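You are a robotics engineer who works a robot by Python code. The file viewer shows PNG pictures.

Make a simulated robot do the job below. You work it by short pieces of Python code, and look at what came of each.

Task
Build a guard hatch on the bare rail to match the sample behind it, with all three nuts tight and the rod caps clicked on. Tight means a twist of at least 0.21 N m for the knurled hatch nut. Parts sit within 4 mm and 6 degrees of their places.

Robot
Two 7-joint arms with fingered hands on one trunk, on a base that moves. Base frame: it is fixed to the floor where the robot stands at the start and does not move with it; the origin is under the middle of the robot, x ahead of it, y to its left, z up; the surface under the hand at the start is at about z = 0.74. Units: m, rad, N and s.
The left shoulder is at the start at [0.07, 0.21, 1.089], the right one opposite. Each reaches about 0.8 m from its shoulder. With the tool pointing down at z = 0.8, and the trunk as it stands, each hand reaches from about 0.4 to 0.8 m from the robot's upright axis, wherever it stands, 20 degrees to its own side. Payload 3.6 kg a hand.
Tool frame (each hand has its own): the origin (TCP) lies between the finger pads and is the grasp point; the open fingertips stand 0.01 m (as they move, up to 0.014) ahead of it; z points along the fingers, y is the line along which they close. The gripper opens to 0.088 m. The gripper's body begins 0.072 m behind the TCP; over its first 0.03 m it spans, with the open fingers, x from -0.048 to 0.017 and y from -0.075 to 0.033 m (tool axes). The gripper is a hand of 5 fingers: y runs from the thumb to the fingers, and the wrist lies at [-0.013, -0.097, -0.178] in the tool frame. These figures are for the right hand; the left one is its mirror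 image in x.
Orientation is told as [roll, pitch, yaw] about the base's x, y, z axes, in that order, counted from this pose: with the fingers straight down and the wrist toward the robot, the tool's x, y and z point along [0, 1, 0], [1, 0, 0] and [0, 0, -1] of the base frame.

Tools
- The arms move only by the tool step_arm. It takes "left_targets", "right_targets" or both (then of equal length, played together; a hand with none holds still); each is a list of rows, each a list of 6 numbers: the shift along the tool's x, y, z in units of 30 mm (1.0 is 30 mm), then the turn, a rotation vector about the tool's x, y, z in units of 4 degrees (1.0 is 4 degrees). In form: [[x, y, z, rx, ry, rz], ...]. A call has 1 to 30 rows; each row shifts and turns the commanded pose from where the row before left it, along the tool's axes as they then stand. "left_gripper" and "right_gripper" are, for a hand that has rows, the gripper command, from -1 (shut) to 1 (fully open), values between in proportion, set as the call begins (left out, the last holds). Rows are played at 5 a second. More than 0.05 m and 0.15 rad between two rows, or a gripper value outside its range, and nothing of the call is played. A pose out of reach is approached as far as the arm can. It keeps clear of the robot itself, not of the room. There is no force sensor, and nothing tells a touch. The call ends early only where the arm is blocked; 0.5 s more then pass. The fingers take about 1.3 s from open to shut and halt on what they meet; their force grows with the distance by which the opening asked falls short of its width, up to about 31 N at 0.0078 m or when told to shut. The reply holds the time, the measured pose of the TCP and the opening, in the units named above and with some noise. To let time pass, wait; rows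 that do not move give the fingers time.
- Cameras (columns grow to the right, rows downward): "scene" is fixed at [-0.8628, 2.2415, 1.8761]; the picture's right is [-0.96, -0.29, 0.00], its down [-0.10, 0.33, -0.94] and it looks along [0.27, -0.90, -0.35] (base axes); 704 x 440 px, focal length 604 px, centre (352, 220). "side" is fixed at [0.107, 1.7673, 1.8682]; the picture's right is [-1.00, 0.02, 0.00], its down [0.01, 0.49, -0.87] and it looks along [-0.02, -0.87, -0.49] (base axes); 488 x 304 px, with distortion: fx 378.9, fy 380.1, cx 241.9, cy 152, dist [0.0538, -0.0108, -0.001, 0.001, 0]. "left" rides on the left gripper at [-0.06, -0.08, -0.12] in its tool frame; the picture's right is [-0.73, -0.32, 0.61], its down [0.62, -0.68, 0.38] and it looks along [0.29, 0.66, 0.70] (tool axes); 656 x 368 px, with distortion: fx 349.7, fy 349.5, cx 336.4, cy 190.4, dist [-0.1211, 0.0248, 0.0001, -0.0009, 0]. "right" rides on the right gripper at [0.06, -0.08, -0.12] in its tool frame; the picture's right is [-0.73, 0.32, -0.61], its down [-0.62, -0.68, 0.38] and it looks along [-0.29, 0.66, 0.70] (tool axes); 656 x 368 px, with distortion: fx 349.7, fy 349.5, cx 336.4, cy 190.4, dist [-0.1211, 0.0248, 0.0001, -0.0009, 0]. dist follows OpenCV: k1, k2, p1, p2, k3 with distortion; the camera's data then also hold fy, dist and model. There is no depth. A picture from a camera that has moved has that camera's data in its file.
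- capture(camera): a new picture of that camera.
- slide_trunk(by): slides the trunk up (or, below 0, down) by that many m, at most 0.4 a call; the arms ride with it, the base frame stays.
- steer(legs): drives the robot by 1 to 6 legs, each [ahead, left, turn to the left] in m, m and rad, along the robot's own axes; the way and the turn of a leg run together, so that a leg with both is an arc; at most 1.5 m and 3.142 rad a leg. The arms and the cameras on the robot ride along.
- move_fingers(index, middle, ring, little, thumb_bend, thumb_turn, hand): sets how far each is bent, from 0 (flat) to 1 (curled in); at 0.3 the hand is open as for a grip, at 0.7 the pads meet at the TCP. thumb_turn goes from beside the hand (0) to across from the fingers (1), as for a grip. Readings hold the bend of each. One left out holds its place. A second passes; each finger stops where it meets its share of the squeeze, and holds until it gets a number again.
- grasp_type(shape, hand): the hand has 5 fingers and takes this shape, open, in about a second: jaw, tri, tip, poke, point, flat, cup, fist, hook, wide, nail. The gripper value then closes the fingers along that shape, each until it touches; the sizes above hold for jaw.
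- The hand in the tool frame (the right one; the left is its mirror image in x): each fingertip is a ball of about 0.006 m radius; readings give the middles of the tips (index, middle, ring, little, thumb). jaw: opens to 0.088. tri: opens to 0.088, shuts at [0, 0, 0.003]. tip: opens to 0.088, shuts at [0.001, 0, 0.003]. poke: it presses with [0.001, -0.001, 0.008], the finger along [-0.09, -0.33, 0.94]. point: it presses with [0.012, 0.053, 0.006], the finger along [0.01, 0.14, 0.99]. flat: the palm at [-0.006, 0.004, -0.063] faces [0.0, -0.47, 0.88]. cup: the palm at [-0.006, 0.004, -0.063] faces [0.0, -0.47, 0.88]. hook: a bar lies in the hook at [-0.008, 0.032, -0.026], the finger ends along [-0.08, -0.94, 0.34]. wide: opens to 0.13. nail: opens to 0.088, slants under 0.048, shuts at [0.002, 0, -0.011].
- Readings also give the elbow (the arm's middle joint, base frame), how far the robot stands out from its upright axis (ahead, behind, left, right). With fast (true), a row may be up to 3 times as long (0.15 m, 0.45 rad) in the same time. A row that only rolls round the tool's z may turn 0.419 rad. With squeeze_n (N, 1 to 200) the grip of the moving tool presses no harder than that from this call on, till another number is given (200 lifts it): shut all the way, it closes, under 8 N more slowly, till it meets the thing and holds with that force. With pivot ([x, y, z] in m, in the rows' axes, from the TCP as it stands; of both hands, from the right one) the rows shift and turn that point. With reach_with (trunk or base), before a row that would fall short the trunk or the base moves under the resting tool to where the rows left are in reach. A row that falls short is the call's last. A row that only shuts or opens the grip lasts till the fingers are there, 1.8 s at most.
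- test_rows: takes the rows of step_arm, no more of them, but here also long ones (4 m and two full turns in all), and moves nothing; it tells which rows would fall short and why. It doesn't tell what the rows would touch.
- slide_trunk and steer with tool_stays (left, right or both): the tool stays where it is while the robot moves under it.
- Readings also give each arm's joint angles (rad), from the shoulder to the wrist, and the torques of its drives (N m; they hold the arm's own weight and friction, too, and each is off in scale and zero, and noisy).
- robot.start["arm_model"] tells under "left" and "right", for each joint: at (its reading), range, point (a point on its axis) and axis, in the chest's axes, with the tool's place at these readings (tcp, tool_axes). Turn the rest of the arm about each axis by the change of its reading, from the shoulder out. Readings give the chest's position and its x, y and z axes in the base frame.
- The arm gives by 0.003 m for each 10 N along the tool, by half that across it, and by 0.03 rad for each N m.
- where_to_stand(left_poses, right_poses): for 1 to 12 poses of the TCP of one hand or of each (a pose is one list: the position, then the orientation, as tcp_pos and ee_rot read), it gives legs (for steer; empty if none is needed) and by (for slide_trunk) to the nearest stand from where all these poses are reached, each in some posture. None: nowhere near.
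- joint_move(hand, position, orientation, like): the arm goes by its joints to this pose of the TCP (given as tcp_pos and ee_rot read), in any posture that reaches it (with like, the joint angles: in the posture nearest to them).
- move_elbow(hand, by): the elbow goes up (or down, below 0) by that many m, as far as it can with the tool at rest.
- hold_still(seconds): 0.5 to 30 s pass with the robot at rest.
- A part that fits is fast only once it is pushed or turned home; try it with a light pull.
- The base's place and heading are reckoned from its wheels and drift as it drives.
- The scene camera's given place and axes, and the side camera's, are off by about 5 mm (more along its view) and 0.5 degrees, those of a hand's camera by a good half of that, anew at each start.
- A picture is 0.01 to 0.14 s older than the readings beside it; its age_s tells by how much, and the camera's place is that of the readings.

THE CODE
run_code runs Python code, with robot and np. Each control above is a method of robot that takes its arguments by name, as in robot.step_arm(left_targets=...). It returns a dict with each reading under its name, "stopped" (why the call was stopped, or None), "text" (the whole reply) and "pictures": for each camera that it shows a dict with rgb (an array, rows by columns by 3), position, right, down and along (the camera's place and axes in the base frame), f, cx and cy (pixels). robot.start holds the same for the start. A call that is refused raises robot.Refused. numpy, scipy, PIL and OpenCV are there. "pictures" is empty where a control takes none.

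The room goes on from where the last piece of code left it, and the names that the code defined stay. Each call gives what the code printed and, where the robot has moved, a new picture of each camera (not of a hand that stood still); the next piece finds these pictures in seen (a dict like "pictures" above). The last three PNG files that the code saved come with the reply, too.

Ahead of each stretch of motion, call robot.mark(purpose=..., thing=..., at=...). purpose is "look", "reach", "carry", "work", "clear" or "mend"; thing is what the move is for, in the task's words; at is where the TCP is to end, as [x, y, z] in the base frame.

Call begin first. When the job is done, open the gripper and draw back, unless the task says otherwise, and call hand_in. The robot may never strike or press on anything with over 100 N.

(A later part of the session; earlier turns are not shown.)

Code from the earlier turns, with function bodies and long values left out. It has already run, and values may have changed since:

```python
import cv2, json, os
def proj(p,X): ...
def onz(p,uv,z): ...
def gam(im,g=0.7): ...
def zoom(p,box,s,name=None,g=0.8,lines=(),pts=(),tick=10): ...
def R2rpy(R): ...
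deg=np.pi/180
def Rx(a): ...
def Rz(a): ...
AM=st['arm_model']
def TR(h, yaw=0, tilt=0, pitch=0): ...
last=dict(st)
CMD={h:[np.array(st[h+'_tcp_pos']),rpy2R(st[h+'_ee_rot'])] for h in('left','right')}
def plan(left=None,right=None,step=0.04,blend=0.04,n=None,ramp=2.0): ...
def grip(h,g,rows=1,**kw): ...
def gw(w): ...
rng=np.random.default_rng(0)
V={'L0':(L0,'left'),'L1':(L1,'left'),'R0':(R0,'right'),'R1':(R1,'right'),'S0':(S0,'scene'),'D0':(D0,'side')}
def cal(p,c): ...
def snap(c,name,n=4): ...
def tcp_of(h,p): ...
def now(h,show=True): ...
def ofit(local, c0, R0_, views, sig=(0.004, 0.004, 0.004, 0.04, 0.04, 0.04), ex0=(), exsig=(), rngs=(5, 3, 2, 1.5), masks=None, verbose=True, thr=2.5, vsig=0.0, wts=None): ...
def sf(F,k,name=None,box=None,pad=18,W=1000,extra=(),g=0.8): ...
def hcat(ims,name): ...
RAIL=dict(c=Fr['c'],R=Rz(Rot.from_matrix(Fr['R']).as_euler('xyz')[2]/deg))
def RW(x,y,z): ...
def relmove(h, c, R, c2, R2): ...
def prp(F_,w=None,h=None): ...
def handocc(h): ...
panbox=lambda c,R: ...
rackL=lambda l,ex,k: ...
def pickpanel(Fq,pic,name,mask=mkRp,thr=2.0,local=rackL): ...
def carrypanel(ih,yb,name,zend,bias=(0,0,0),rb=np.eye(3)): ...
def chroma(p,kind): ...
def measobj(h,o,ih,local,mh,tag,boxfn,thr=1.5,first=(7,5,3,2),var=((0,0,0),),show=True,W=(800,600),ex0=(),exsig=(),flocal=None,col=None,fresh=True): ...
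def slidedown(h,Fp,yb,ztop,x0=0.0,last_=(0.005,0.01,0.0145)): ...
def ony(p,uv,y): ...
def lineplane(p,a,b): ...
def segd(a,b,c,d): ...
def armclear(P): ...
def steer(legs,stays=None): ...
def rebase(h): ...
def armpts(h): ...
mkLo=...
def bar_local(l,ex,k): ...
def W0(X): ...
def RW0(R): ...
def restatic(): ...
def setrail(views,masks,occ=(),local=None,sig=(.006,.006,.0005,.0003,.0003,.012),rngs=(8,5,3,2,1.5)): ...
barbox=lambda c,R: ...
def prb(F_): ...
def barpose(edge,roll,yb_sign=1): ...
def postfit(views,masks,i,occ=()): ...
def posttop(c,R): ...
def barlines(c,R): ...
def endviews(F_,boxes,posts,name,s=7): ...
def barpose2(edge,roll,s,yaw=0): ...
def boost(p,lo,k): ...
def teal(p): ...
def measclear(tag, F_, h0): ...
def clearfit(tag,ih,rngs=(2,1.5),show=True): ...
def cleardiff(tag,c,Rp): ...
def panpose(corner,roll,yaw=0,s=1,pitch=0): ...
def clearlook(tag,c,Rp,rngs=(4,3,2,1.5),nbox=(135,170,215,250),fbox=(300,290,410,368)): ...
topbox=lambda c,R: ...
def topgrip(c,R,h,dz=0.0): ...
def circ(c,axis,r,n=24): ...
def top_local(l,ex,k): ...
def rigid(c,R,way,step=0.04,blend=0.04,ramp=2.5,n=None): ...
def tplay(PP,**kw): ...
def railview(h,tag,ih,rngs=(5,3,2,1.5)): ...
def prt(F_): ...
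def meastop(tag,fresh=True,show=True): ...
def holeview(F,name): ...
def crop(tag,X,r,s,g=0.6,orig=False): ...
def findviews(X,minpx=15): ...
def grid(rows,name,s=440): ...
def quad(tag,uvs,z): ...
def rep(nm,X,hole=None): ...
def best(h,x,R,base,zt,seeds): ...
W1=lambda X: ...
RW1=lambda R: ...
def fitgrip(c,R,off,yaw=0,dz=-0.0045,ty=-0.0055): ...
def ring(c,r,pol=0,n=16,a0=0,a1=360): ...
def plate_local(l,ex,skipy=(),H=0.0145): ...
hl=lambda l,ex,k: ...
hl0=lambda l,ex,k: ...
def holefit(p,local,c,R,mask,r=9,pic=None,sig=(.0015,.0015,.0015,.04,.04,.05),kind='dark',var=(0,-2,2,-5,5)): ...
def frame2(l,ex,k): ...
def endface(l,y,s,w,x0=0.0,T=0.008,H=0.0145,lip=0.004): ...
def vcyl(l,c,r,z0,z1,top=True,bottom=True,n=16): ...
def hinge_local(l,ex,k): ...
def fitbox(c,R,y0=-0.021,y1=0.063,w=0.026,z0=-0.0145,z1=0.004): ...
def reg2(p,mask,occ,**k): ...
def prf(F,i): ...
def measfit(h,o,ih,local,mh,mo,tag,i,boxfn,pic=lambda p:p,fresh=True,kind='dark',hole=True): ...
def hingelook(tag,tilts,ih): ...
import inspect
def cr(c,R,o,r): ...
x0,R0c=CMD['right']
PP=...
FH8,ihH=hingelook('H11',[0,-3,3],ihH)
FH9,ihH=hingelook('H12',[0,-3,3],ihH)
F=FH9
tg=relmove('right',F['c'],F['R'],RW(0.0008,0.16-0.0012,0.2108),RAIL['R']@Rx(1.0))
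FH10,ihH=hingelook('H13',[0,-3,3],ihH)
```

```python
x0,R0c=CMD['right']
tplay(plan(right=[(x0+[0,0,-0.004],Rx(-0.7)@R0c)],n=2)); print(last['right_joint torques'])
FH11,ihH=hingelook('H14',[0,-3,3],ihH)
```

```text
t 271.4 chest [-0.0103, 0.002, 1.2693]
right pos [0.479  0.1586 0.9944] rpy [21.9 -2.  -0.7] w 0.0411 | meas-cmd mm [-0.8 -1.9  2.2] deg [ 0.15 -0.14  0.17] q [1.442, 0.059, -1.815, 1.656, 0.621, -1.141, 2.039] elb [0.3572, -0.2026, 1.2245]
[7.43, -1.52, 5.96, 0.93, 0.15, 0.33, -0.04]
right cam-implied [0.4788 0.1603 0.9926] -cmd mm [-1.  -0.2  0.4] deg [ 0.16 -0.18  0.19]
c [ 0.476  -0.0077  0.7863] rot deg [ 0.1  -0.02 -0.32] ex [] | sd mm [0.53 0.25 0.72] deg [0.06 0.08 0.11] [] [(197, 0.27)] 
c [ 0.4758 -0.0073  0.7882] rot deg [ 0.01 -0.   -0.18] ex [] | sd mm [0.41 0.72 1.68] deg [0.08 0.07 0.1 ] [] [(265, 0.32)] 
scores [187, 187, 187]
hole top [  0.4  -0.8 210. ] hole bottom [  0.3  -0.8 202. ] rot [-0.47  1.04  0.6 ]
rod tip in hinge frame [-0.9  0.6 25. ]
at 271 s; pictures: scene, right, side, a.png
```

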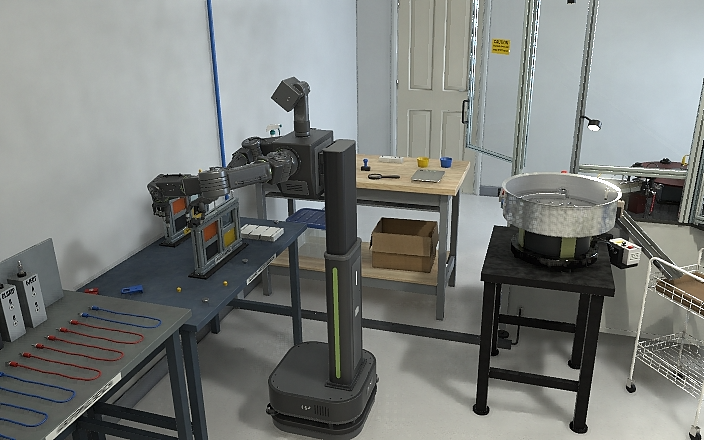

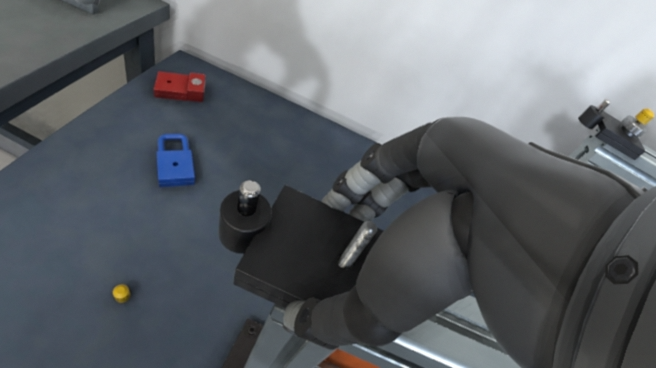

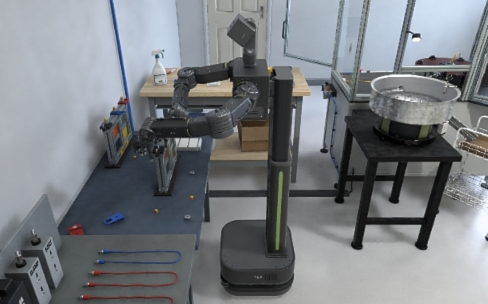

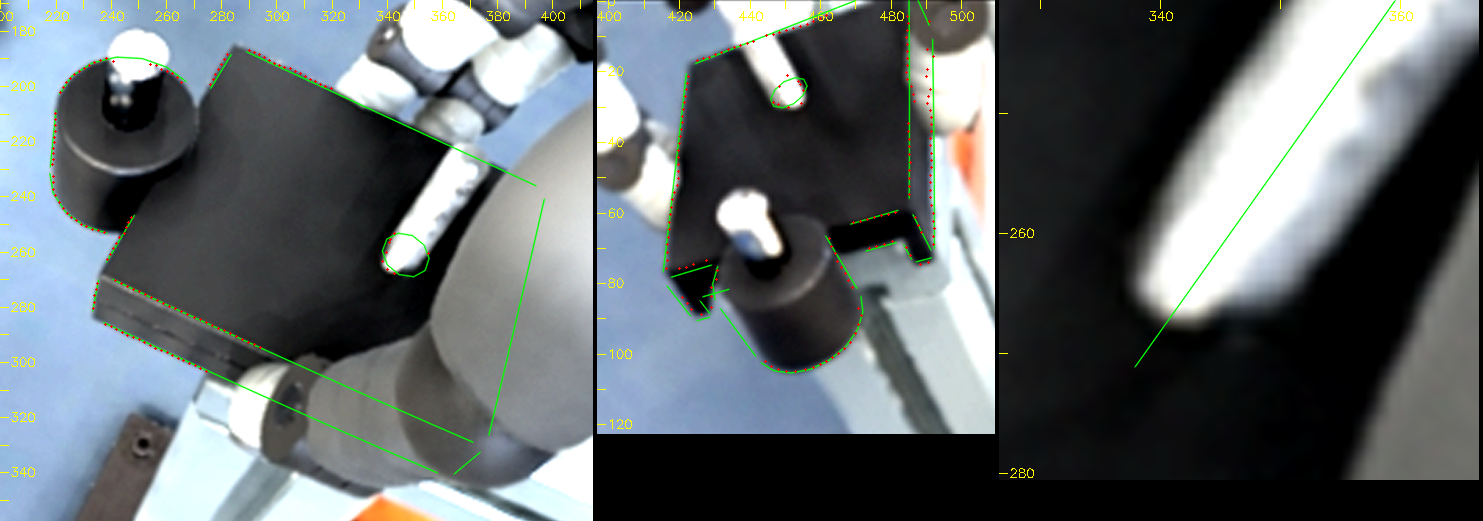

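```python
print(AM['left']['range'])
qL=np.array(last['left_joint angles']); qR=np.array(last['right_joint angles']); print(qL,qR)
rgL=np.array(AM['left']['range'])
seedsL=[qL]+[rgL[:,0]+(rgL[:,1]-rgL[:,0])*(0.15+0.7*rng.random(7)) for k in range(7)]
B=W0([0.6605,0.368,0.751]) if 0 else np.array([0.6605,0.368,0.751])
for base in [(0.17,0.04,0),(0.25,0.1,0),(0.25,0.2,0),(0.2,0.2,-20),(0.25,0.2,-30)]:
    for zt in (1.1,1.27):
        o=best('left',B,TR('left',-141.7),base,zt,seedsL); print(base,zt,None if o is None else (round(o[0],2),o[1],np.round(o[2],2)))
```

```text
[[-1.15192, 2.96706], [-0.40143, 2.56563], [-2.56563, 2.56563], [0.03491, 2.51327], [-2.86234, 2.86234], [-1.41372, 1.41372], [-3.00197, 3.00197]]
[ 1.854  1.319 -2.033  1.723  2.028 -0.834 -0.721] [ 1.442  0.059 -1.815  1.656  0.621 -1.141  2.039]
(0.17, 0.04, 0) 1.1 None
(0.17, 0.04, 0) 1.27 None
(0.25, 0.1, 0) 1.1 (np.float64(0.16), np.int64(6), array([ 1.6 ,  0.91, -2.19,  1.55, -0.88,  1.26,  1.  ]))
(0.25, 0.1, 0) 1.27 (np.float64(0.26), np.int64(6), array([ 1.12,  0.64, -2.07,  1.  , -0.86,  1.15,  0.71]))
(0.25, 0.2, 0) 1.1 (np.float64(0.28), np.int64(6), array([ 1.57,  0.72, -2.13,  1.62, -0.87,  1.13,  1.21]))
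(0.25, 0.2, 0) 1.27 (np.float64(0.36), np.int64(6), array([ 1.13,  0.49, -2.06,  1.08, -0.89,  1.06,  0.92]))
(0.2, 0.2, -20) 1.1 (np.float64(0.23), np.int64(6), array([ 1.49,  1.21, -2.03,  1.69, -0.96,  1.18,  1.21]))
(0.2, 0.2, -20) 1.27 (np.float64(0.42), np.int64(6), array([ 1.06,  0.88, -2.  ,  1.17, -0.8 ,  0.99,  0.84]))
(0.25, 0.2, -30) 1.1 (np.float64(0.36), np.int64(1), array([-0.79,  2.18, -0.28,  1.99, -0.24,  0.68,  0.61]))
(0.25, 0.2, -30) 1.27 (np.float64(0.62), np.int64(3), array([ 0.9 ,  1.2 , -1.94,  1.5 , -0.86,  0.78,  0.88]))
at 271 s; pictures: none, as the robot has not moved
```

```python
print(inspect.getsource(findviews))
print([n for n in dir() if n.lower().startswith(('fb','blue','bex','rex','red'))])
Bc=W0([0.6605,0.368,0.7555]); print(Bc)
res=[]
for k,(p,c) in V.items():
    if c in('left','right'):
        q=cal(p,c); 
        for X in (Bc,):
            uv=proj(q,X)[0]
            if 20<uv[0]<636 and 20<uv[1]<348:
                px=q['rgb'][int(uv[1])-8:int(uv[1])+8,int(uv[0])-8:int(uv[0])+8].reshape(-1,3).astype(float).mean(0)
                if px[2]>1.8*px[0] and px[2]>110: res.append((np.linalg.norm(q['position']-X),k,uv))
res.sort(key=lambda a:a[0]); print([(round(a,2),k) for a,k,u in res])
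hcat([zoom(cal(*V[k]),(u[0]-45,u[1]-45,u[0]+45,u[1]+45),5) for a,k,u in res[:3]],'a.png')
```

```text
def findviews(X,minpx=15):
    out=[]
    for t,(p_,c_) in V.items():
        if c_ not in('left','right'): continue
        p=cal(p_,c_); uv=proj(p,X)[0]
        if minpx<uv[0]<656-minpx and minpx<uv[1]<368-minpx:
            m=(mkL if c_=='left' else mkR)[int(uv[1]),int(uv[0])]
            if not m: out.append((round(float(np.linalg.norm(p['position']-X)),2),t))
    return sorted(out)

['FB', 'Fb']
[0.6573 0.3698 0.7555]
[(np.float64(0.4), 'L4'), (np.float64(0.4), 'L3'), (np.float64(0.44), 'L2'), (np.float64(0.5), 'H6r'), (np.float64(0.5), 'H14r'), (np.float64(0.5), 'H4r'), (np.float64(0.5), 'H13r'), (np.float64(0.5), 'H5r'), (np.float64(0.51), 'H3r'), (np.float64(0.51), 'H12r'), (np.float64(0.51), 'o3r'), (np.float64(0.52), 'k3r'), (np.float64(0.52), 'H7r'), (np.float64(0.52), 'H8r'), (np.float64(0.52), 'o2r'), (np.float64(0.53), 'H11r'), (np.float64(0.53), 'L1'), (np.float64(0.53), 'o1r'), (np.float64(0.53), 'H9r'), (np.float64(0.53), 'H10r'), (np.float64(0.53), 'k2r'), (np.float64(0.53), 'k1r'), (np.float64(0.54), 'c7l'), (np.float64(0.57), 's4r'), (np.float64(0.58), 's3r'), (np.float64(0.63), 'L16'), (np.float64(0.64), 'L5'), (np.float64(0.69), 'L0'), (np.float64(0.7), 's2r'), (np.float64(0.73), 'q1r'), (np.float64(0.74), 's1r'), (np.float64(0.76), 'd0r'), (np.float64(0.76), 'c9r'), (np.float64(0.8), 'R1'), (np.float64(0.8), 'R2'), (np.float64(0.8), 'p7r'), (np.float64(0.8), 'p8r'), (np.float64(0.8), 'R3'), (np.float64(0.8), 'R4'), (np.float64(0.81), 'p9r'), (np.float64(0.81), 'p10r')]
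at 271 s; pictures: a.png
```

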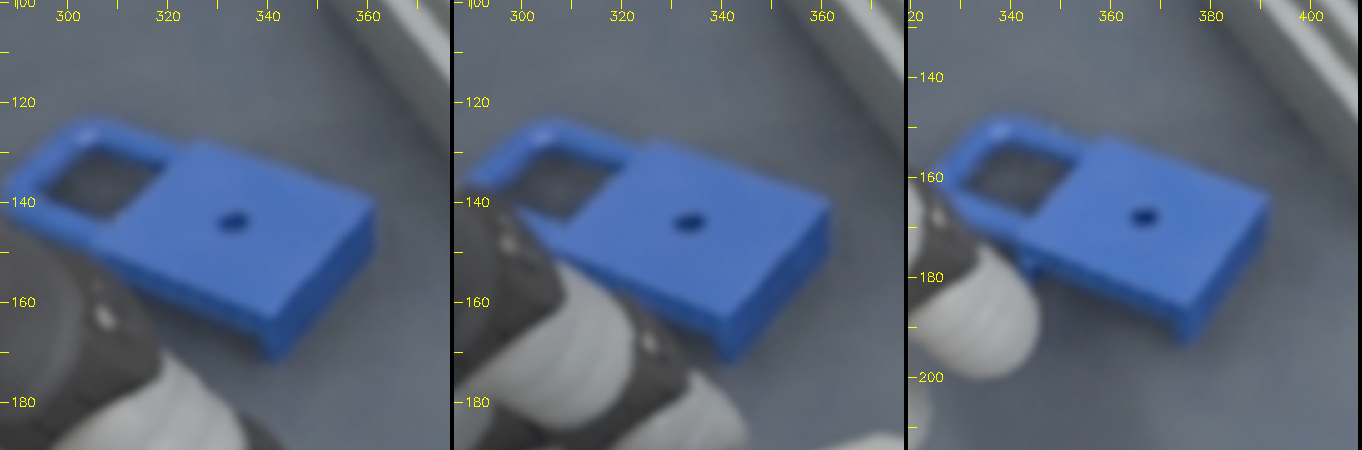

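```python
def rect(p,c,R,z,ext=(-0.04,0.07,-0.04,0.04),s=6000):
    xs=np.arange(ext[0],ext[1],1/s); ys=np.arange(ext[3],ext[2],-1/s); X,Y=np.meshgrid(xs,ys)
    P=np.c_[X.ravel(),Y.ravel(),np.full(X.size,z)]@R.T+c
    uv=proj(p,P).reshape(*X.shape,2).astype(np.float32)
    im=cv2.remap(gam(p['rgb'],0.8),uv[...,0],uv[...,1],cv2.INTER_CUBIC)
    for v in np.arange(np.ceil(ext[0]*100),ext[1]*100):
        u=int((v/100-ext[0])*s); cv2.line(im,(u,0),(u,10),(255,255,0),1); cv2.putText(im,str(int(v*10)),(u-8,22),0,0.4,(255,255,0),1)
    for v in np.arange(np.ceil(ext[2]*100),ext[3]*100):
        u=int((ext[3]-v/100)*s); cv2.line(im,(0,u),(10,u),(255,255,0),1); cv2.putText(im,str(int(v*10)),(12,u+4),0,0.4,(255,255,0),1)
    return im
hcat([rect(cal(*V['L4']),np.array([0.6605,0.368,0.7555]),Rz(38.3),-0.002),rect(cal(*V['H14r']),Bc,Rz(38.3),-0.002)],'a.png')
print(last['right_fingertips'],last['right_bend'])
hcat([zoom(cal(*V['H14l']),(380,0,540,120),5),zoom(cal(*V['H14r']),(220,150,420,360),4)],'b.png')
```

```text
[[0.008, 0.0247, 0.0045], [-0.0088, 0.0261, 0.0023], [-0.0212, -0.0026, -0.055], [-0.0306, -0.0049, -0.0593], [0.0, -0.0304, 0.0021]] [0.52, 0.52, 1.0, 1.0, 0.51, 1.0]
at 271 s; pictures: a.png, b.png
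```

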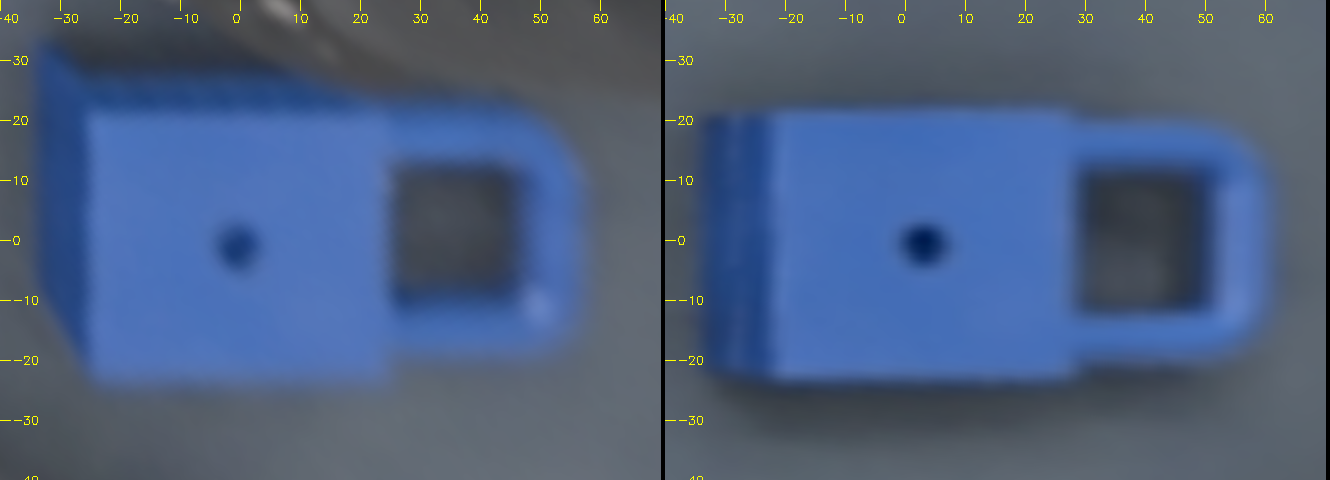

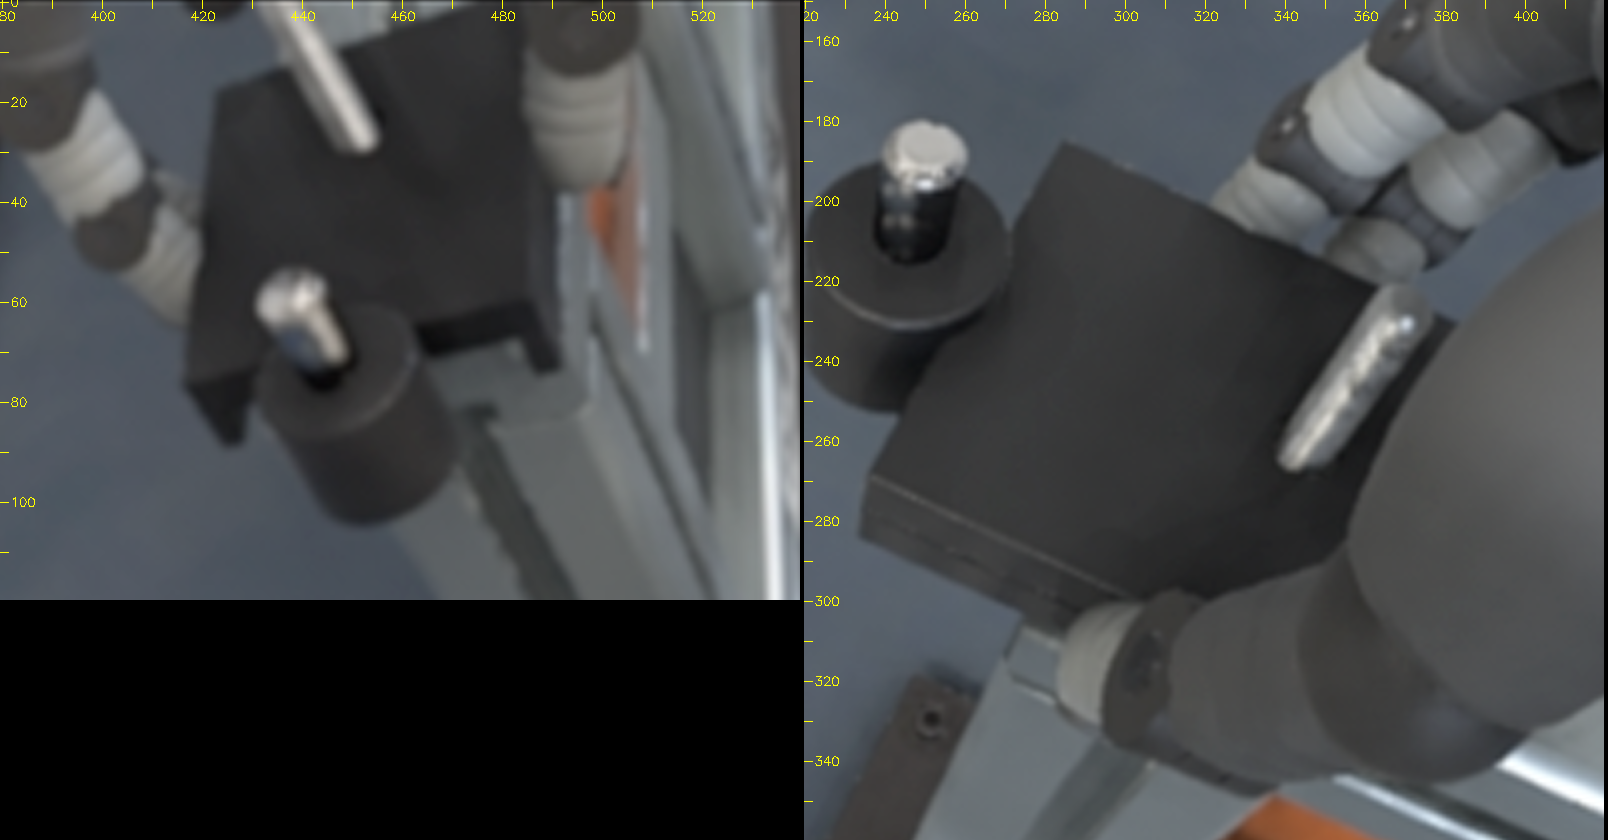

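```python
# rod tip height from H14r / H13r / H12r
for F,tag in((FH9,'H12r'),(FH10,'H13r'),(FH11,'H14r')):
    q=F['views'][0]
    print(tag,[ (z,np.round(proj(q,RW(0,0.16,z))[0],1)) for z in(0.235,0.237,0.239)])
hcat([zoom(cal(*V[t]),(335,210,385,275),9) for t in('H12r','H13r','H14r')],'a.png')
B=np.array([0.6573,0.3698,0.751])
for base in [(0.24,0.05,0),(0.24,0.08,0),(0.24,0.11,0),(0.24,0.08,-10)]:
  for tl,pt in((0,0),(0,-8),(8,0),(-8,0)):
    o=best('left',B,TR('left',-141.7,tl,pt),base,1.27,[np.array([1.12,0.64,-2.07,1,2.28,-1.15,-2.43])]); print(base,tl,pt,None if o is None else (round(o[0],2),o[1],np.round(o[2],2)))
print(last['stands out'],last['trunk travel left (down, up)'])
```

```text
H12r [(0.235, array([348.7, 254. ])), (0.237, array([350.2, 251.6])), (0.239, array([351.7, 249.1]))]
H13r [(0.235, array([361.8, 236.5])), (0.237, array([363.7, 233.8])), (0.239, array([365.5, 231.1]))]
H14r [(0.235, array([366.1, 231.3])), (0.237, array([368. , 228.5])), (0.239, array([370. , 225.7]))]
(0.24, 0.05, 0) 0 0 (np.float64(0.1), np.int64(6), array([ 0.99,  0.68, -1.81,  0.83,  2.12, -1.32, -2.53]))
(0.24, 0.05, 0) 0 -8 (np.float64(0.25), np.int64(6), array([ 1.  ,  0.78, -1.78,  1.07,  1.95, -1.16, -2.36]))
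(0.24, 0.05, 0) 8 0 (np.float64(0.03), np.int64(6), array([ 1.03,  0.58, -1.91,  0.73,  2.12, -1.38, -2.45]))
(0.24, 0.05, 0) -8 0 (np.float64(0.13), np.int64(6), array([ 0.93,  0.75, -1.69,  0.89,  2.12, -1.28, -2.64]))
(0.24, 0.08, 0) 0 0 (np.float64(0.13), np.int64(6), array([ 1.  ,  0.67, -1.8 ,  0.91,  2.09, -1.28, -2.44]))
(0.24, 0.08, 0) 0 -8 (np.float64(0.28), np.int64(6), array([ 1.01,  0.75, -1.79,  1.13,  1.92, -1.13, -2.28]))
(0.24, 0.08, 0) 8 0 (np.float64(0.07), np.int64(6), array([ 1.04,  0.57, -1.91,  0.81,  2.11, -1.34, -2.37]))
(0.24, 0.08, 0) -8 0 (np.float64(0.18), np.int64(6), array([ 0.93,  0.74, -1.69,  0.97,  2.09, -1.24, -2.55]))
(0.24, 0.11, 0) 0 0 (np.float64(0.16), np.int64(6), array([ 1.  ,  0.64, -1.8 ,  0.97,  2.08, -1.25, -2.37]))
(0.24, 0.11, 0) 0 -8 (np.float64(0.3), np.int64(6), array([ 1.01,  0.71, -1.8 ,  1.17,  1.9 , -1.11, -2.2 ]))
(0.24, 0.11, 0) 8 0 (np.float64(0.1), np.int64(6), array([ 1.04,  0.54, -1.9 ,  0.86,  2.1 , -1.32, -2.29]))
(0.24, 0.11, 0) -8 0 (np.float64(0.22), np.int64(6), array([ 0.94,  0.72, -1.69,  1.03,  2.07, -1.2 , -2.47]))
(0.24, 0.08, -10) 0 0 (np.float64(0.22), np.int64(6), array([ 0.88,  0.93, -1.7 ,  1.1 ,  2.09, -1.2 , -2.41]))
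(0.24, 0.08, -10) 0 -8 (np.float64(0.36), np.int64(6), array([ 0.89,  1.  , -1.71,  1.28,  1.92, -1.05, -2.25]))
(0.24, 0.08, -10) 8 0 (np.float64(0.16), np.int64(6), array([ 0.96,  0.85, -1.82,  1.03,  2.09, -1.26, -2.31]))
(0.24, 0.08, -10) -8 0 (np.float64(0.26), np.int64(6), array([ 0.79,  0.99, -1.57,  1.14,  2.11, -1.15, -2.54]))
[0.554, 0.267, 0.568, 0.27] [-0.806, 0.134]
at 271 s; pictures: a.png
```

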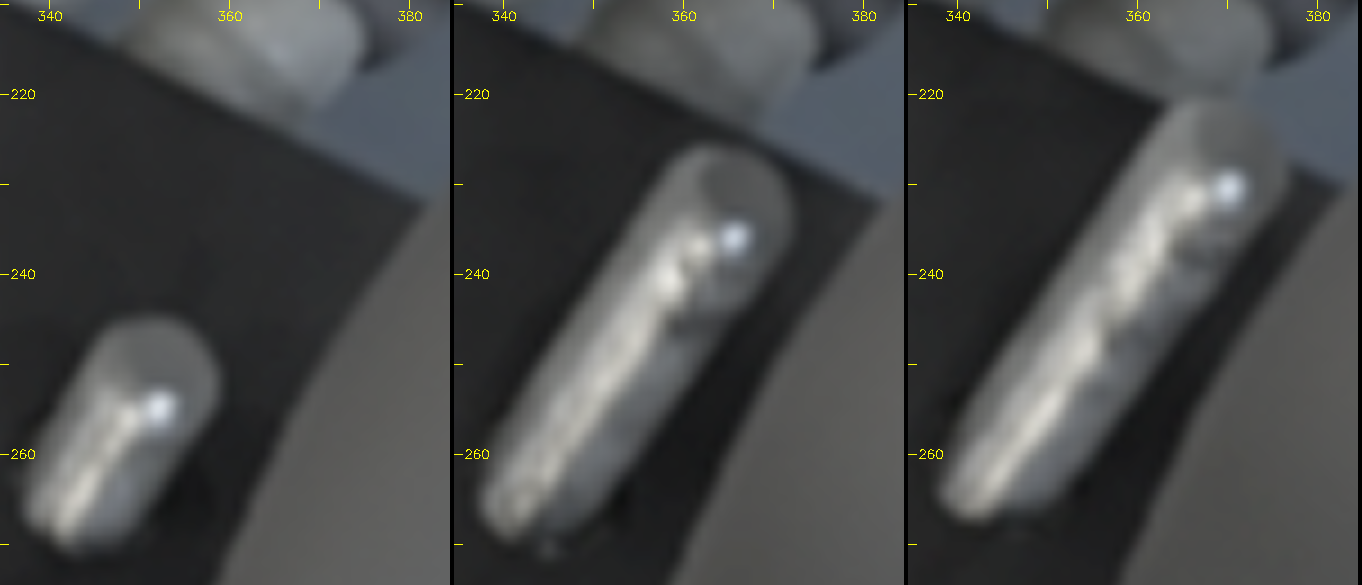

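```python
ROD=0.2385
robot.mark(purpose='clear',thing='black hinge',at=[0.476,-0.18,1.10])
grip('right',gw(0.066))
pl=snap('left','H15l',n=6); p=snap('right','H15r',n=6)
hcat([zoom(pl,(380,0,540,130),4),zoom(p,(200,150,420,360),3)],'a.png')
sL=np.array([1.12,0.64,-2.07,1,2.28,-1.15,-2.43])
for z in (0.751,0.80,0.87,0.95,1.07):
    for pt in (0,-6,-12):
        o=best('left',[0.6573,0.3698,z],TR('left',-141.7,0,pt),(0.24,0.10,0),1.27,[sL]); print(z,pt,None if o is None else (round(o[0],2),int(o[1])),end=' | ')
    print()
for by in (0,-0.06,-0.12):
    for pt in (0,-6,-12):
        o=best('left',RW(0,0,0.245),TR('left',0,0,pt),(-0.01,by,0),1.27,[qL]); print(by,pt,None if o is None else (round(o[0],2),int(o[1])),end=' | ')
    print()
```

```text
t 273.2 chest [-0.0105, 0.0022, 1.2692]
right pos [0.4795 0.1605 0.9902] rpy [22.1 -2.1 -0.9] w 0.0659 | meas-cmd mm [-0.3  0.  -2. ] deg [ 0.26 -0.2   0.06] q [1.438, 0.058, -1.817, 1.651, 0.618, -1.138, 2.04] elb [0.3601, -0.2035, 1.2213]
0.751 0 (np.float64(0.15), 6) | 0.751 -6 (np.float64(0.26), 6) | 0.751 -12 (np.float64(0.36), 6) | 
0.8 0 (np.float64(0.16), 6) | 0.8 -6 (np.float64(0.25), 6) | 0.8 -12 (np.float64(0.33), 6) | 
0.87 0 (np.float64(0.13), 6) | 0.87 -6 (np.float64(0.2), 6) | 0.87 -12 (np.float64(0.26), 6) | 
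0.95 0 (np.float64(0.06), 6) | 0.95 -6 (np.float64(0.12), 6) | 0.95 -12 (np.float64(0.17), 6) | 
1.07 0 (np.float64(0.0), 6) | 1.07 -6 (np.float64(0.0), 6) | 1.07 -12 (np.float64(0.03), 6) | 
0 0 (np.float64(0.27), 6) | 0 -6 (np.float64(0.31), 6) | 0 -12 (np.float64(0.33), 6) | 
-0.06 0 (np.float64(0.25), 6) | -0.06 -6 (np.float64(0.3), 6) | -0.06 -12 (np.float64(0.32), 6) | 
-0.12 0 (np.float64(0.24), 6) | -0.12 -6 (np.float64(0.28), 6) | -0.12 -12 (np.float64(0.31), 6) |
at 273 s; pictures: scene, right, side, a.png
```

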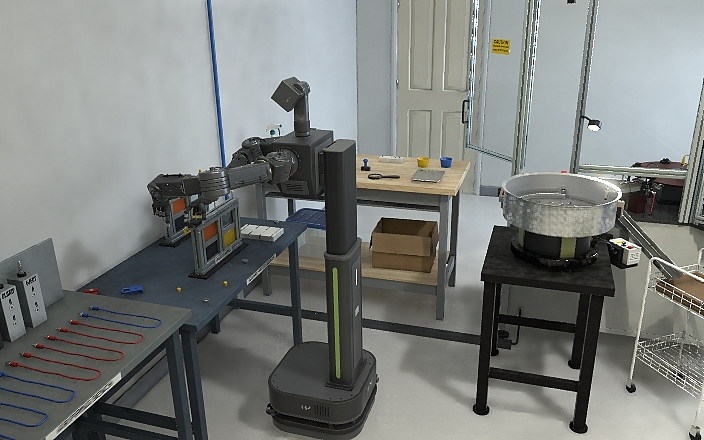

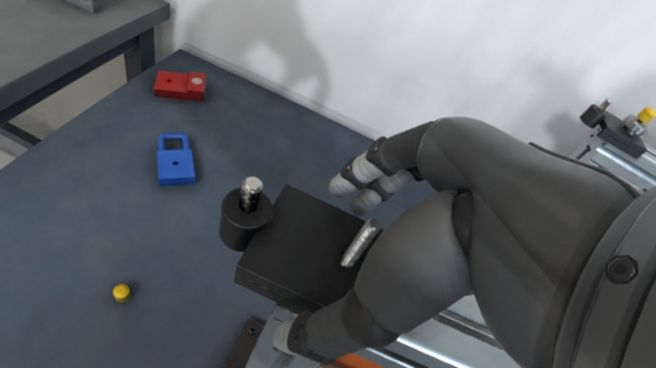

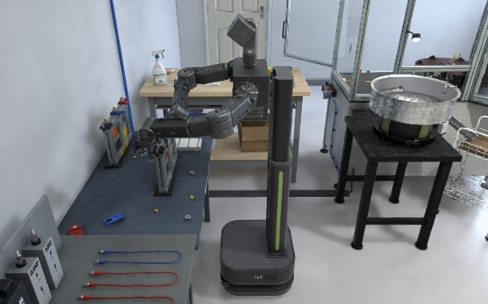

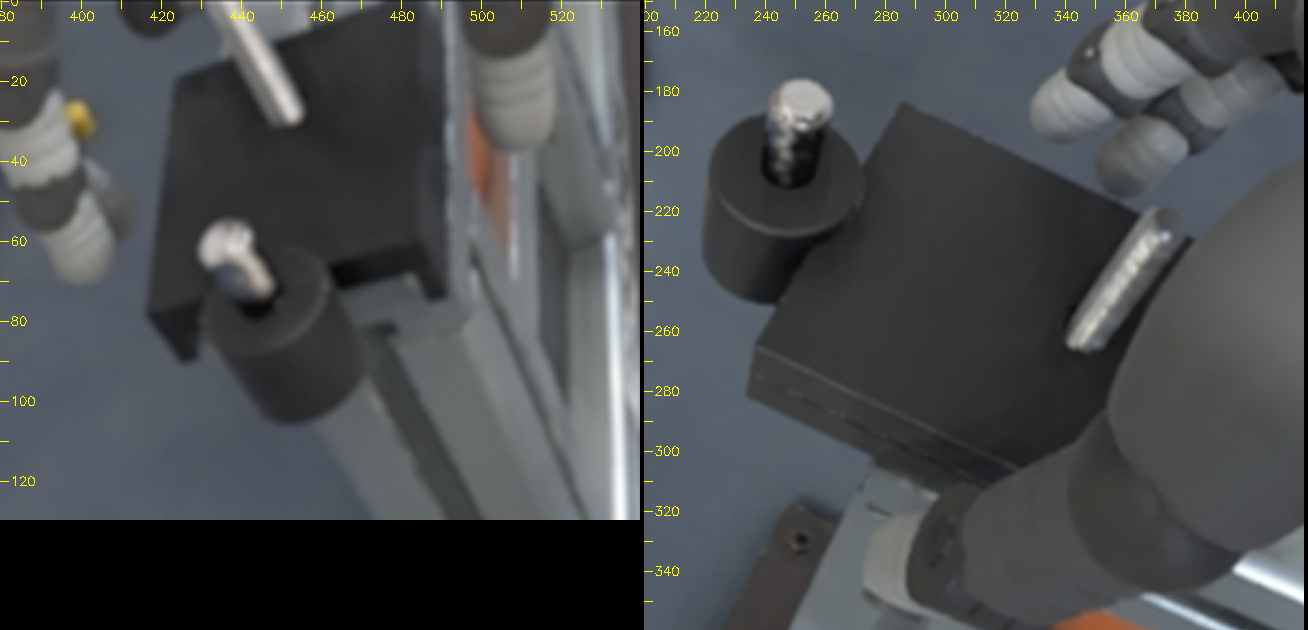

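```python
xr,Rr=CMD['right']
LEG=[0.26,0.11,0.0]
b=np.array(last['robot x, y, heading']); print(b)
xl=np.array([0.6573-LEG[0],0.3698-LEG[1]+0.02,0.86])
robot.mark(purpose='reach',thing='blue handle',at=[0.657,0.37,0.751])
PP=plan(left=[(np.array([0.45,0.33,0.97]),TR('left',-95)),(xl,TR('left',-141.7))],right=[(xr+[0,-0.015,0.07],Rr),(np.array([0.46,-0.02,1.10]),TR('right',35,8)),(np.array([0.45,-0.18,1.10]),TR('right',75))])
print(len(PP['left']))
print(np.round([p[0] for p in PP['right'][:8]],3))
tplay(PP,lg=gw(0.058))
print(last['left_fingertips'])
```

```text
[-0.014  -0.0018 -0.001 ]
16
[[0.48  0.158 1.001]
 [0.48  0.153 1.029]
 [0.479 0.139 1.057]
 [0.476 0.114 1.069]
 [0.473 0.086 1.076]
 [0.469 0.058 1.082]
 [0.466 0.03  1.089]
 [0.463 0.001 1.095]]
t 277.5 chest [-0.011, -0.0001, 1.2732]
left pos [0.3965 0.2788 0.8623] rpy [   0.1    0.3 -141.6] w 0.0598 | meas-cmd mm [-0.8 -1.   2.3] deg [ 0.12 -0.34  0.06] q [1.361, 0.89, -2.03, 1.407, 2.164, -1.246, -2.211] elb [0.2642, 0.4326, 1.2138]
right pos [ 0.4479 -0.1807  1.101 ] rpy [-0.1  0.1 75. ] w 0.0659 | meas-cmd mm [-2.1 -0.7  1. ] deg [-0.13 -0.03  0.  ] q [1.721, 1.11, -1.731, 1.953, 1.965, -0.96, -0.595] elb [0.2114, -0.4728, 1.2931]
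[[-0.0067, 0.0356, 0.0026], [0.0079, 0.0353, 0.0023], [0.0206, -0.0063, -0.0468], [0.0305, -0.007, -0.0521], [0.0004, -0.036, 0.0029]]
at 278 s; pictures: scene, right, left, side
```

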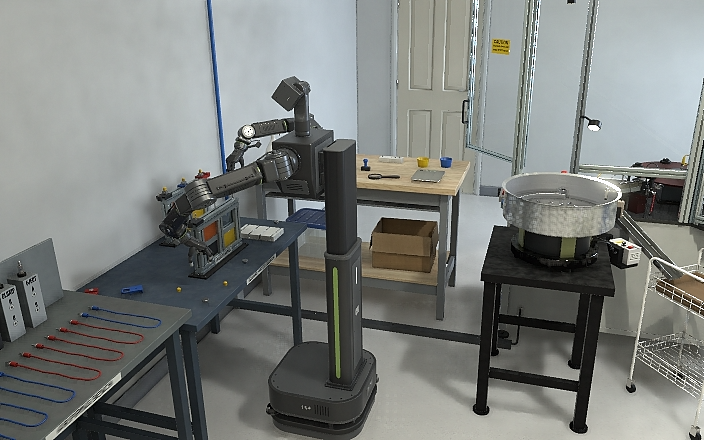

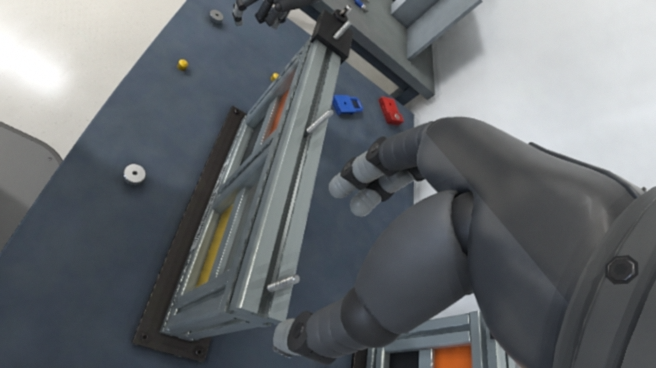

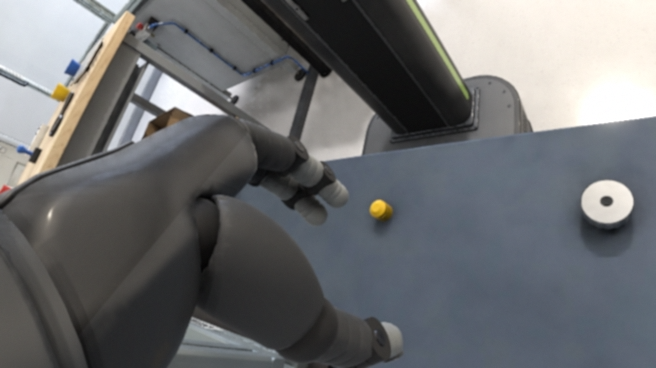

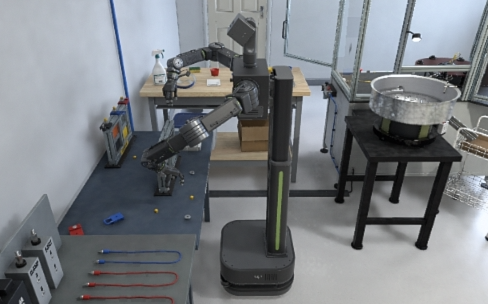

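```python
now('left');now('right')
snap('left','B0l',n=6); snap('right','B0r',n=6)
robot.mark(purpose='reach',thing='blue handle',at=[0.657,0.37,0.751])
r=steer([LEG]); print(r.get('stopped'))
for h in CMD: CMD[h]=list(now(h,False))
pl=snap('left','B1l',n=8); p=snap('right','B1r',n=6)
print(CMD)
```

```text
left cam-implied [0.3955 0.279  0.8633] -cmd mm [-1.8 -0.8  3.3] deg [ 0.18 -0.19 -0.01]
right cam-implied [ 0.4498 -0.1814  1.0999] -cmd mm [-0.2 -1.4 -0.1] deg [-0.05  0.01  0.05]
t 280.4 base [0.2492 0.1123 0.002 ] chest [0.2543, 0.1086, 1.2725]
left pos [0.659  0.3918 0.8616] rpy [   0.1    0.3 -141.3] w 0.0598 | meas-cmd mm [-0.7 -3.4  1.6] deg [ 0.13 -0.26  0.18] q [1.361, 0.892, -2.03, 1.41, 2.162, -1.246, -2.21] elb [0.5266, 0.5422, 1.2156]
right pos [ 0.7153 -0.0704  1.1006] rpy [-0.1  0.1 75.5] w 0.0659 | meas-cmd mm [ 1.6 -6.   0.6] deg [-0.08 -0.1   0.34] q [1.721, 1.11, -1.731, 1.953, 1.965, -0.96, -0.595] elb [0.4864, -0.3632, 1.2949]
None
{'left': [array([0.6595, 0.3919, 0.8615]), array([[ 0.6259, -0.7799,  0.0048],
       [-0.7799, -0.6259,  0.003 ],
       [ 0.0007, -0.0056, -1.    ]])], 'right': [array([ 0.7158, -0.0685,  1.0988]), array([[-0.968 ,  0.2511,  0.0003],
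       [ 0.2511,  0.968 , -0.0022],
       [-0.0008, -0.002 , -1.    ]])]}
at 280 s; pictures: scene, right, left, side
```

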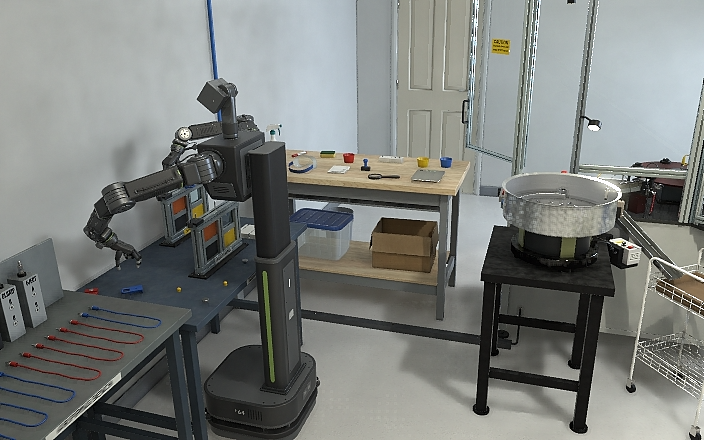

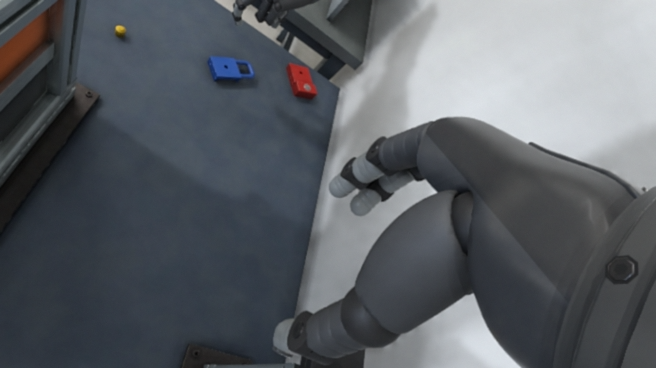

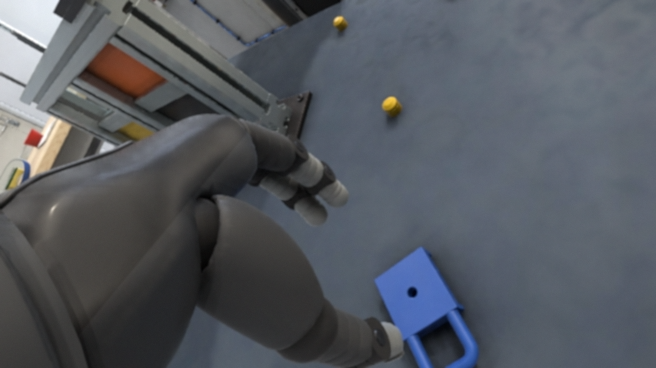

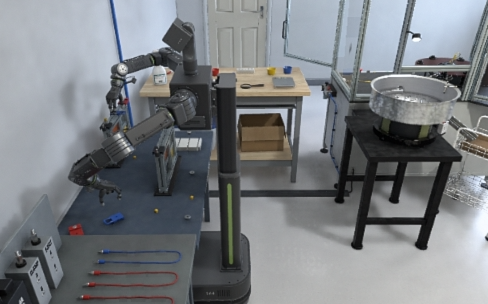

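```python
def gcyl(A,B,r,l):
    A=np.array(A,float);B=np.array(B,float); d=(B-A)/np.linalg.norm(B-A); v=np.array(l)-A; v=v-d*(v@d); D=np.linalg.norm(v); v/=D; n=np.cross(d,v)
    c=r/D; s=np.sqrt(1-c*c)
    return [(A+r*(c*v+sg*s*n),B+r*(c*v+sg*s*n),0) for sg in(1,-1)]
BEX=[0.022,0.0248,0.0039,0.016,0.053,-0.004,0.004]
def blue_local(l,ex,k):
    hy,w,rh,by,bx,bz,br=ex if len(ex) else BEX
    sg=[]
    for A,B,p_ in plate_local(l,(-hy,hy,w,rh)):
        A=np.array(A,float);B=np.array(B,float)
        if max(A[0],B[0])<-0.02 and abs(A[1]-B[1])>0.02:
            if A[2]>-0.001: sg.append(([-w,-0.010,0],[-w,0.010,0],0))
            continue
        if abs(A[0]-B[0])<1e-6 and abs(A[1]-B[1])<1e-6 and A[0]<0: continue
        sg.append((A,B,0))
    for s in(1,-1): sg+=gcyl([-w-0.004,s*by,bz],[-bx+0.007,s*by,bz],br,l)
    sg+=gcyl([-bx,-by+0.007,bz],[-bx,by-0.007,bz],br,l)
    return sg
pl=cal(*V['B1l']); p=cal(*V['B1r'])
c0=onz(pl,(412.5,292),0.7555); print(c0)
FBl=ofit(blue_local,c0,Rz(-141.7),[pl],masks=[mkLo],sig=(.003,.003,.0005,.005,.005,.05),ex0=BEX,exsig=[.0005,.0005,.0003,.001,.001,.001,.0005],rngs=(5,3,2,1.5),thr=1.5)
hcat([sf(FBl,0,W=700,g=0.9)],'a.png')
```

```text
[0.6576 0.3714 0.7555]
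c [0.6576 0.371  0.7556] rot deg [   0.      0.01 -141.46] ex [ 0.0221  0.0246  0.0038  0.016   0.0547 -0.0039  0.0039] | sd mm [0.15 0.29 0.49] deg [0.28 0.28 0.36] [0.17 0.16 0.23 0.14 0.38 0.79 0.11] [(155, 0.09)]
at 280 s; pictures: a.png
```

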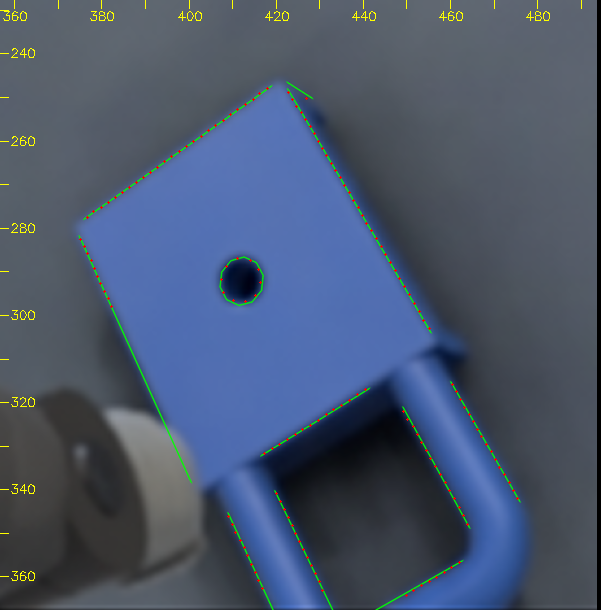

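```python
BEX=[0.022,0.0246,0.0038,0.016,0.0547,-0.004,0.004]
G=fitgrip(FBl['c'],FBl['R'],(0,0),dz=-0.0055,ty=-0.0015); print(G[0],np.round(np.array(R2rpy(G[1]))/deg,1))
tplay(plan(left=[(G[0]+[0,0,0.022],G[1])]))
now('left'); pl=snap('left','B2l',n=8)
FB2=ofit(blue_local,FBl['c'],FBl['R'],[pl],masks=[mkLo],sig=(.003,.003,.002,.01,.01,.03),rngs=(5,3,2,1.5),thr=1.5)
x,R=tcp_of('left',V['B2l'][0])
for t in np.array(last['left_fingertips'])[[0,1,4]]: print(np.round(FB2['R'].T@(x+R@t-FB2['c'])*1e3,1))
hcat([sf(FB2,0,W=700,g=0.9)],'a.png')
```

```text
[0.6564 0.3701 0.7531] [   0.     0.  -141.5]
t 281.6 chest [0.2546, 0.1094, 1.2738]
left pos [0.6554 0.3707 0.7726] rpy [  -0.1    0.3 -141.3] w 0.0598 | meas-cmd mm [-1.   0.6 -2.5] deg [ 0.22 -0.18  0.12] q [1.138, 0.709, -2.002, 1.143, 2.187, -1.147, -2.33] elb [0.5405, 0.4984, 1.1588]
left cam-implied [0.6542 0.3699 0.7731] -cmd mm [-2.2 -0.1 -2. ] deg [ 0.1  -0.23  0.17]
c [0.6562 0.3697 0.7564] rot deg [   0.04    0.16 -141.45] ex [] | sd mm [0.22 0.46 0.73] deg [0.5  0.47 0.21] [] [(158, 0.1)] 
[36.9 -8.  14. ]
[36.6  6.6 14.4]
[-34.7  -1.1  13.9]
at 282 s; pictures: scene, left, side, a.png
```

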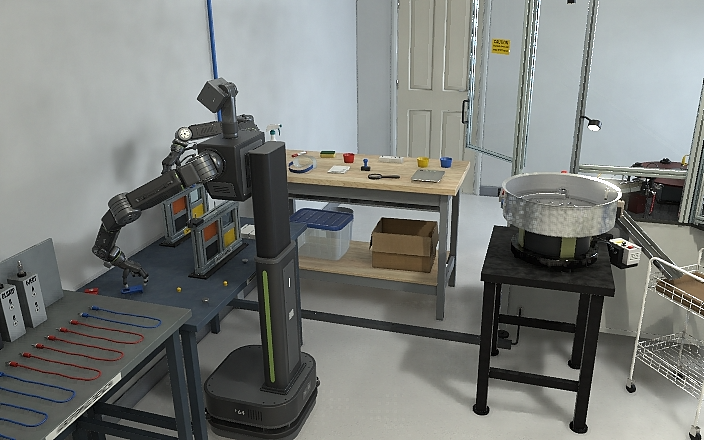

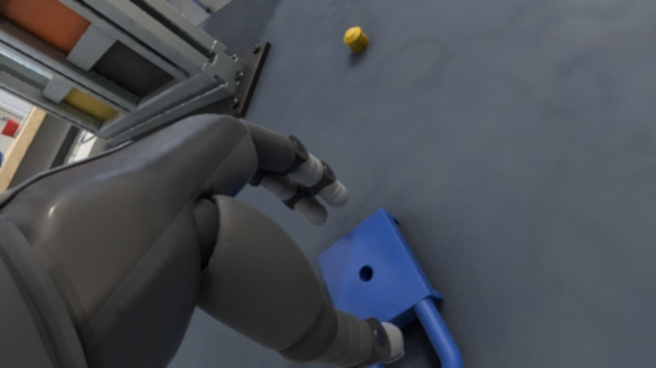

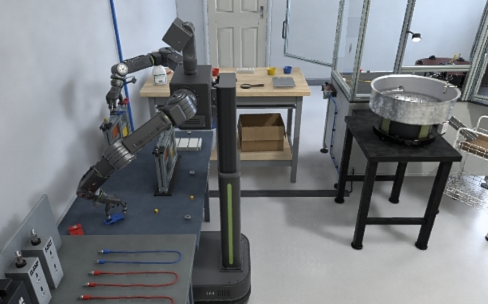

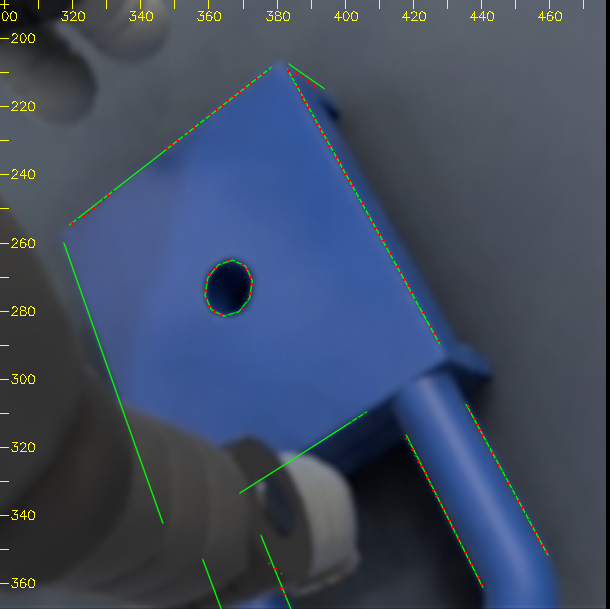

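```python
x0,R0c=CMD['left']
tplay(plan(left=[(x0+FB2['R']@[0,0.0008,-0.0194],R0c)],n=4))
grip('left',-1,squeeze_n=14)
now('left'); pl=snap('left','B3l',n=8)
FB3=ofit(blue_local,FB2['c'],FB2['R'],[pl],masks=[mkLo],sig=(.003,.003,.002,.03,.03,.05),rngs=(5,3,2,1.5),thr=1.5)
x,R=tcp_of('left',V['B3l'][0])
for t in np.array(last['left_fingertips'])[[0,1,4]]: print(np.round(FB3['R'].T@(x+R@t-FB3['c'])*1e3,1))
hcat([sf(FB3,0,W=700,g=0.9)],'a.png')
```

```text
t 282.9 chest [0.2547, 0.1093, 1.2738]
left pos [0.6567 0.3696 0.7563] rpy [  -0.1    0.3 -141.3] w 0.0598 | meas-cmd mm [-0.3  0.1  0.6] deg [ 0.22 -0.18  0.12] q [1.093, 0.67, -1.984, 1.066, 2.19, -1.147, -2.363] elb [0.5422, 0.4887, 1.1451]
t 284.5 chest [0.2547, 0.1093, 1.2738]
left pos [0.6568 0.3696 0.7564] rpy [  -0.1    0.3 -141.3] w 0.0416 | meas-cmd mm [-0.2  0.1  0.7] deg [ 0.22 -0.18  0.12] q [1.093, 0.67, -1.984, 1.068, 2.19, -1.147, -2.363] elb [0.5422, 0.4887, 1.1451]
left cam-implied [0.6547 0.3682 0.7569] -cmd mm [-2.3 -1.3  1.2] deg [ 0.08 -0.24  0.28]
c [0.6568 0.3705 0.7571] rot deg [  -0.15    0.67 -140.97] ex [] | sd mm [0.28 0.57 0.82] deg [1.2  1.   0.42] [] [(134, 0.12)] 
[27.5 -6.7 -2.6]
[28.6  6.9 -3. ]
[-28.   -0.6  -2.7]
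at 285 s; pictures: scene, left, side, a.png
```

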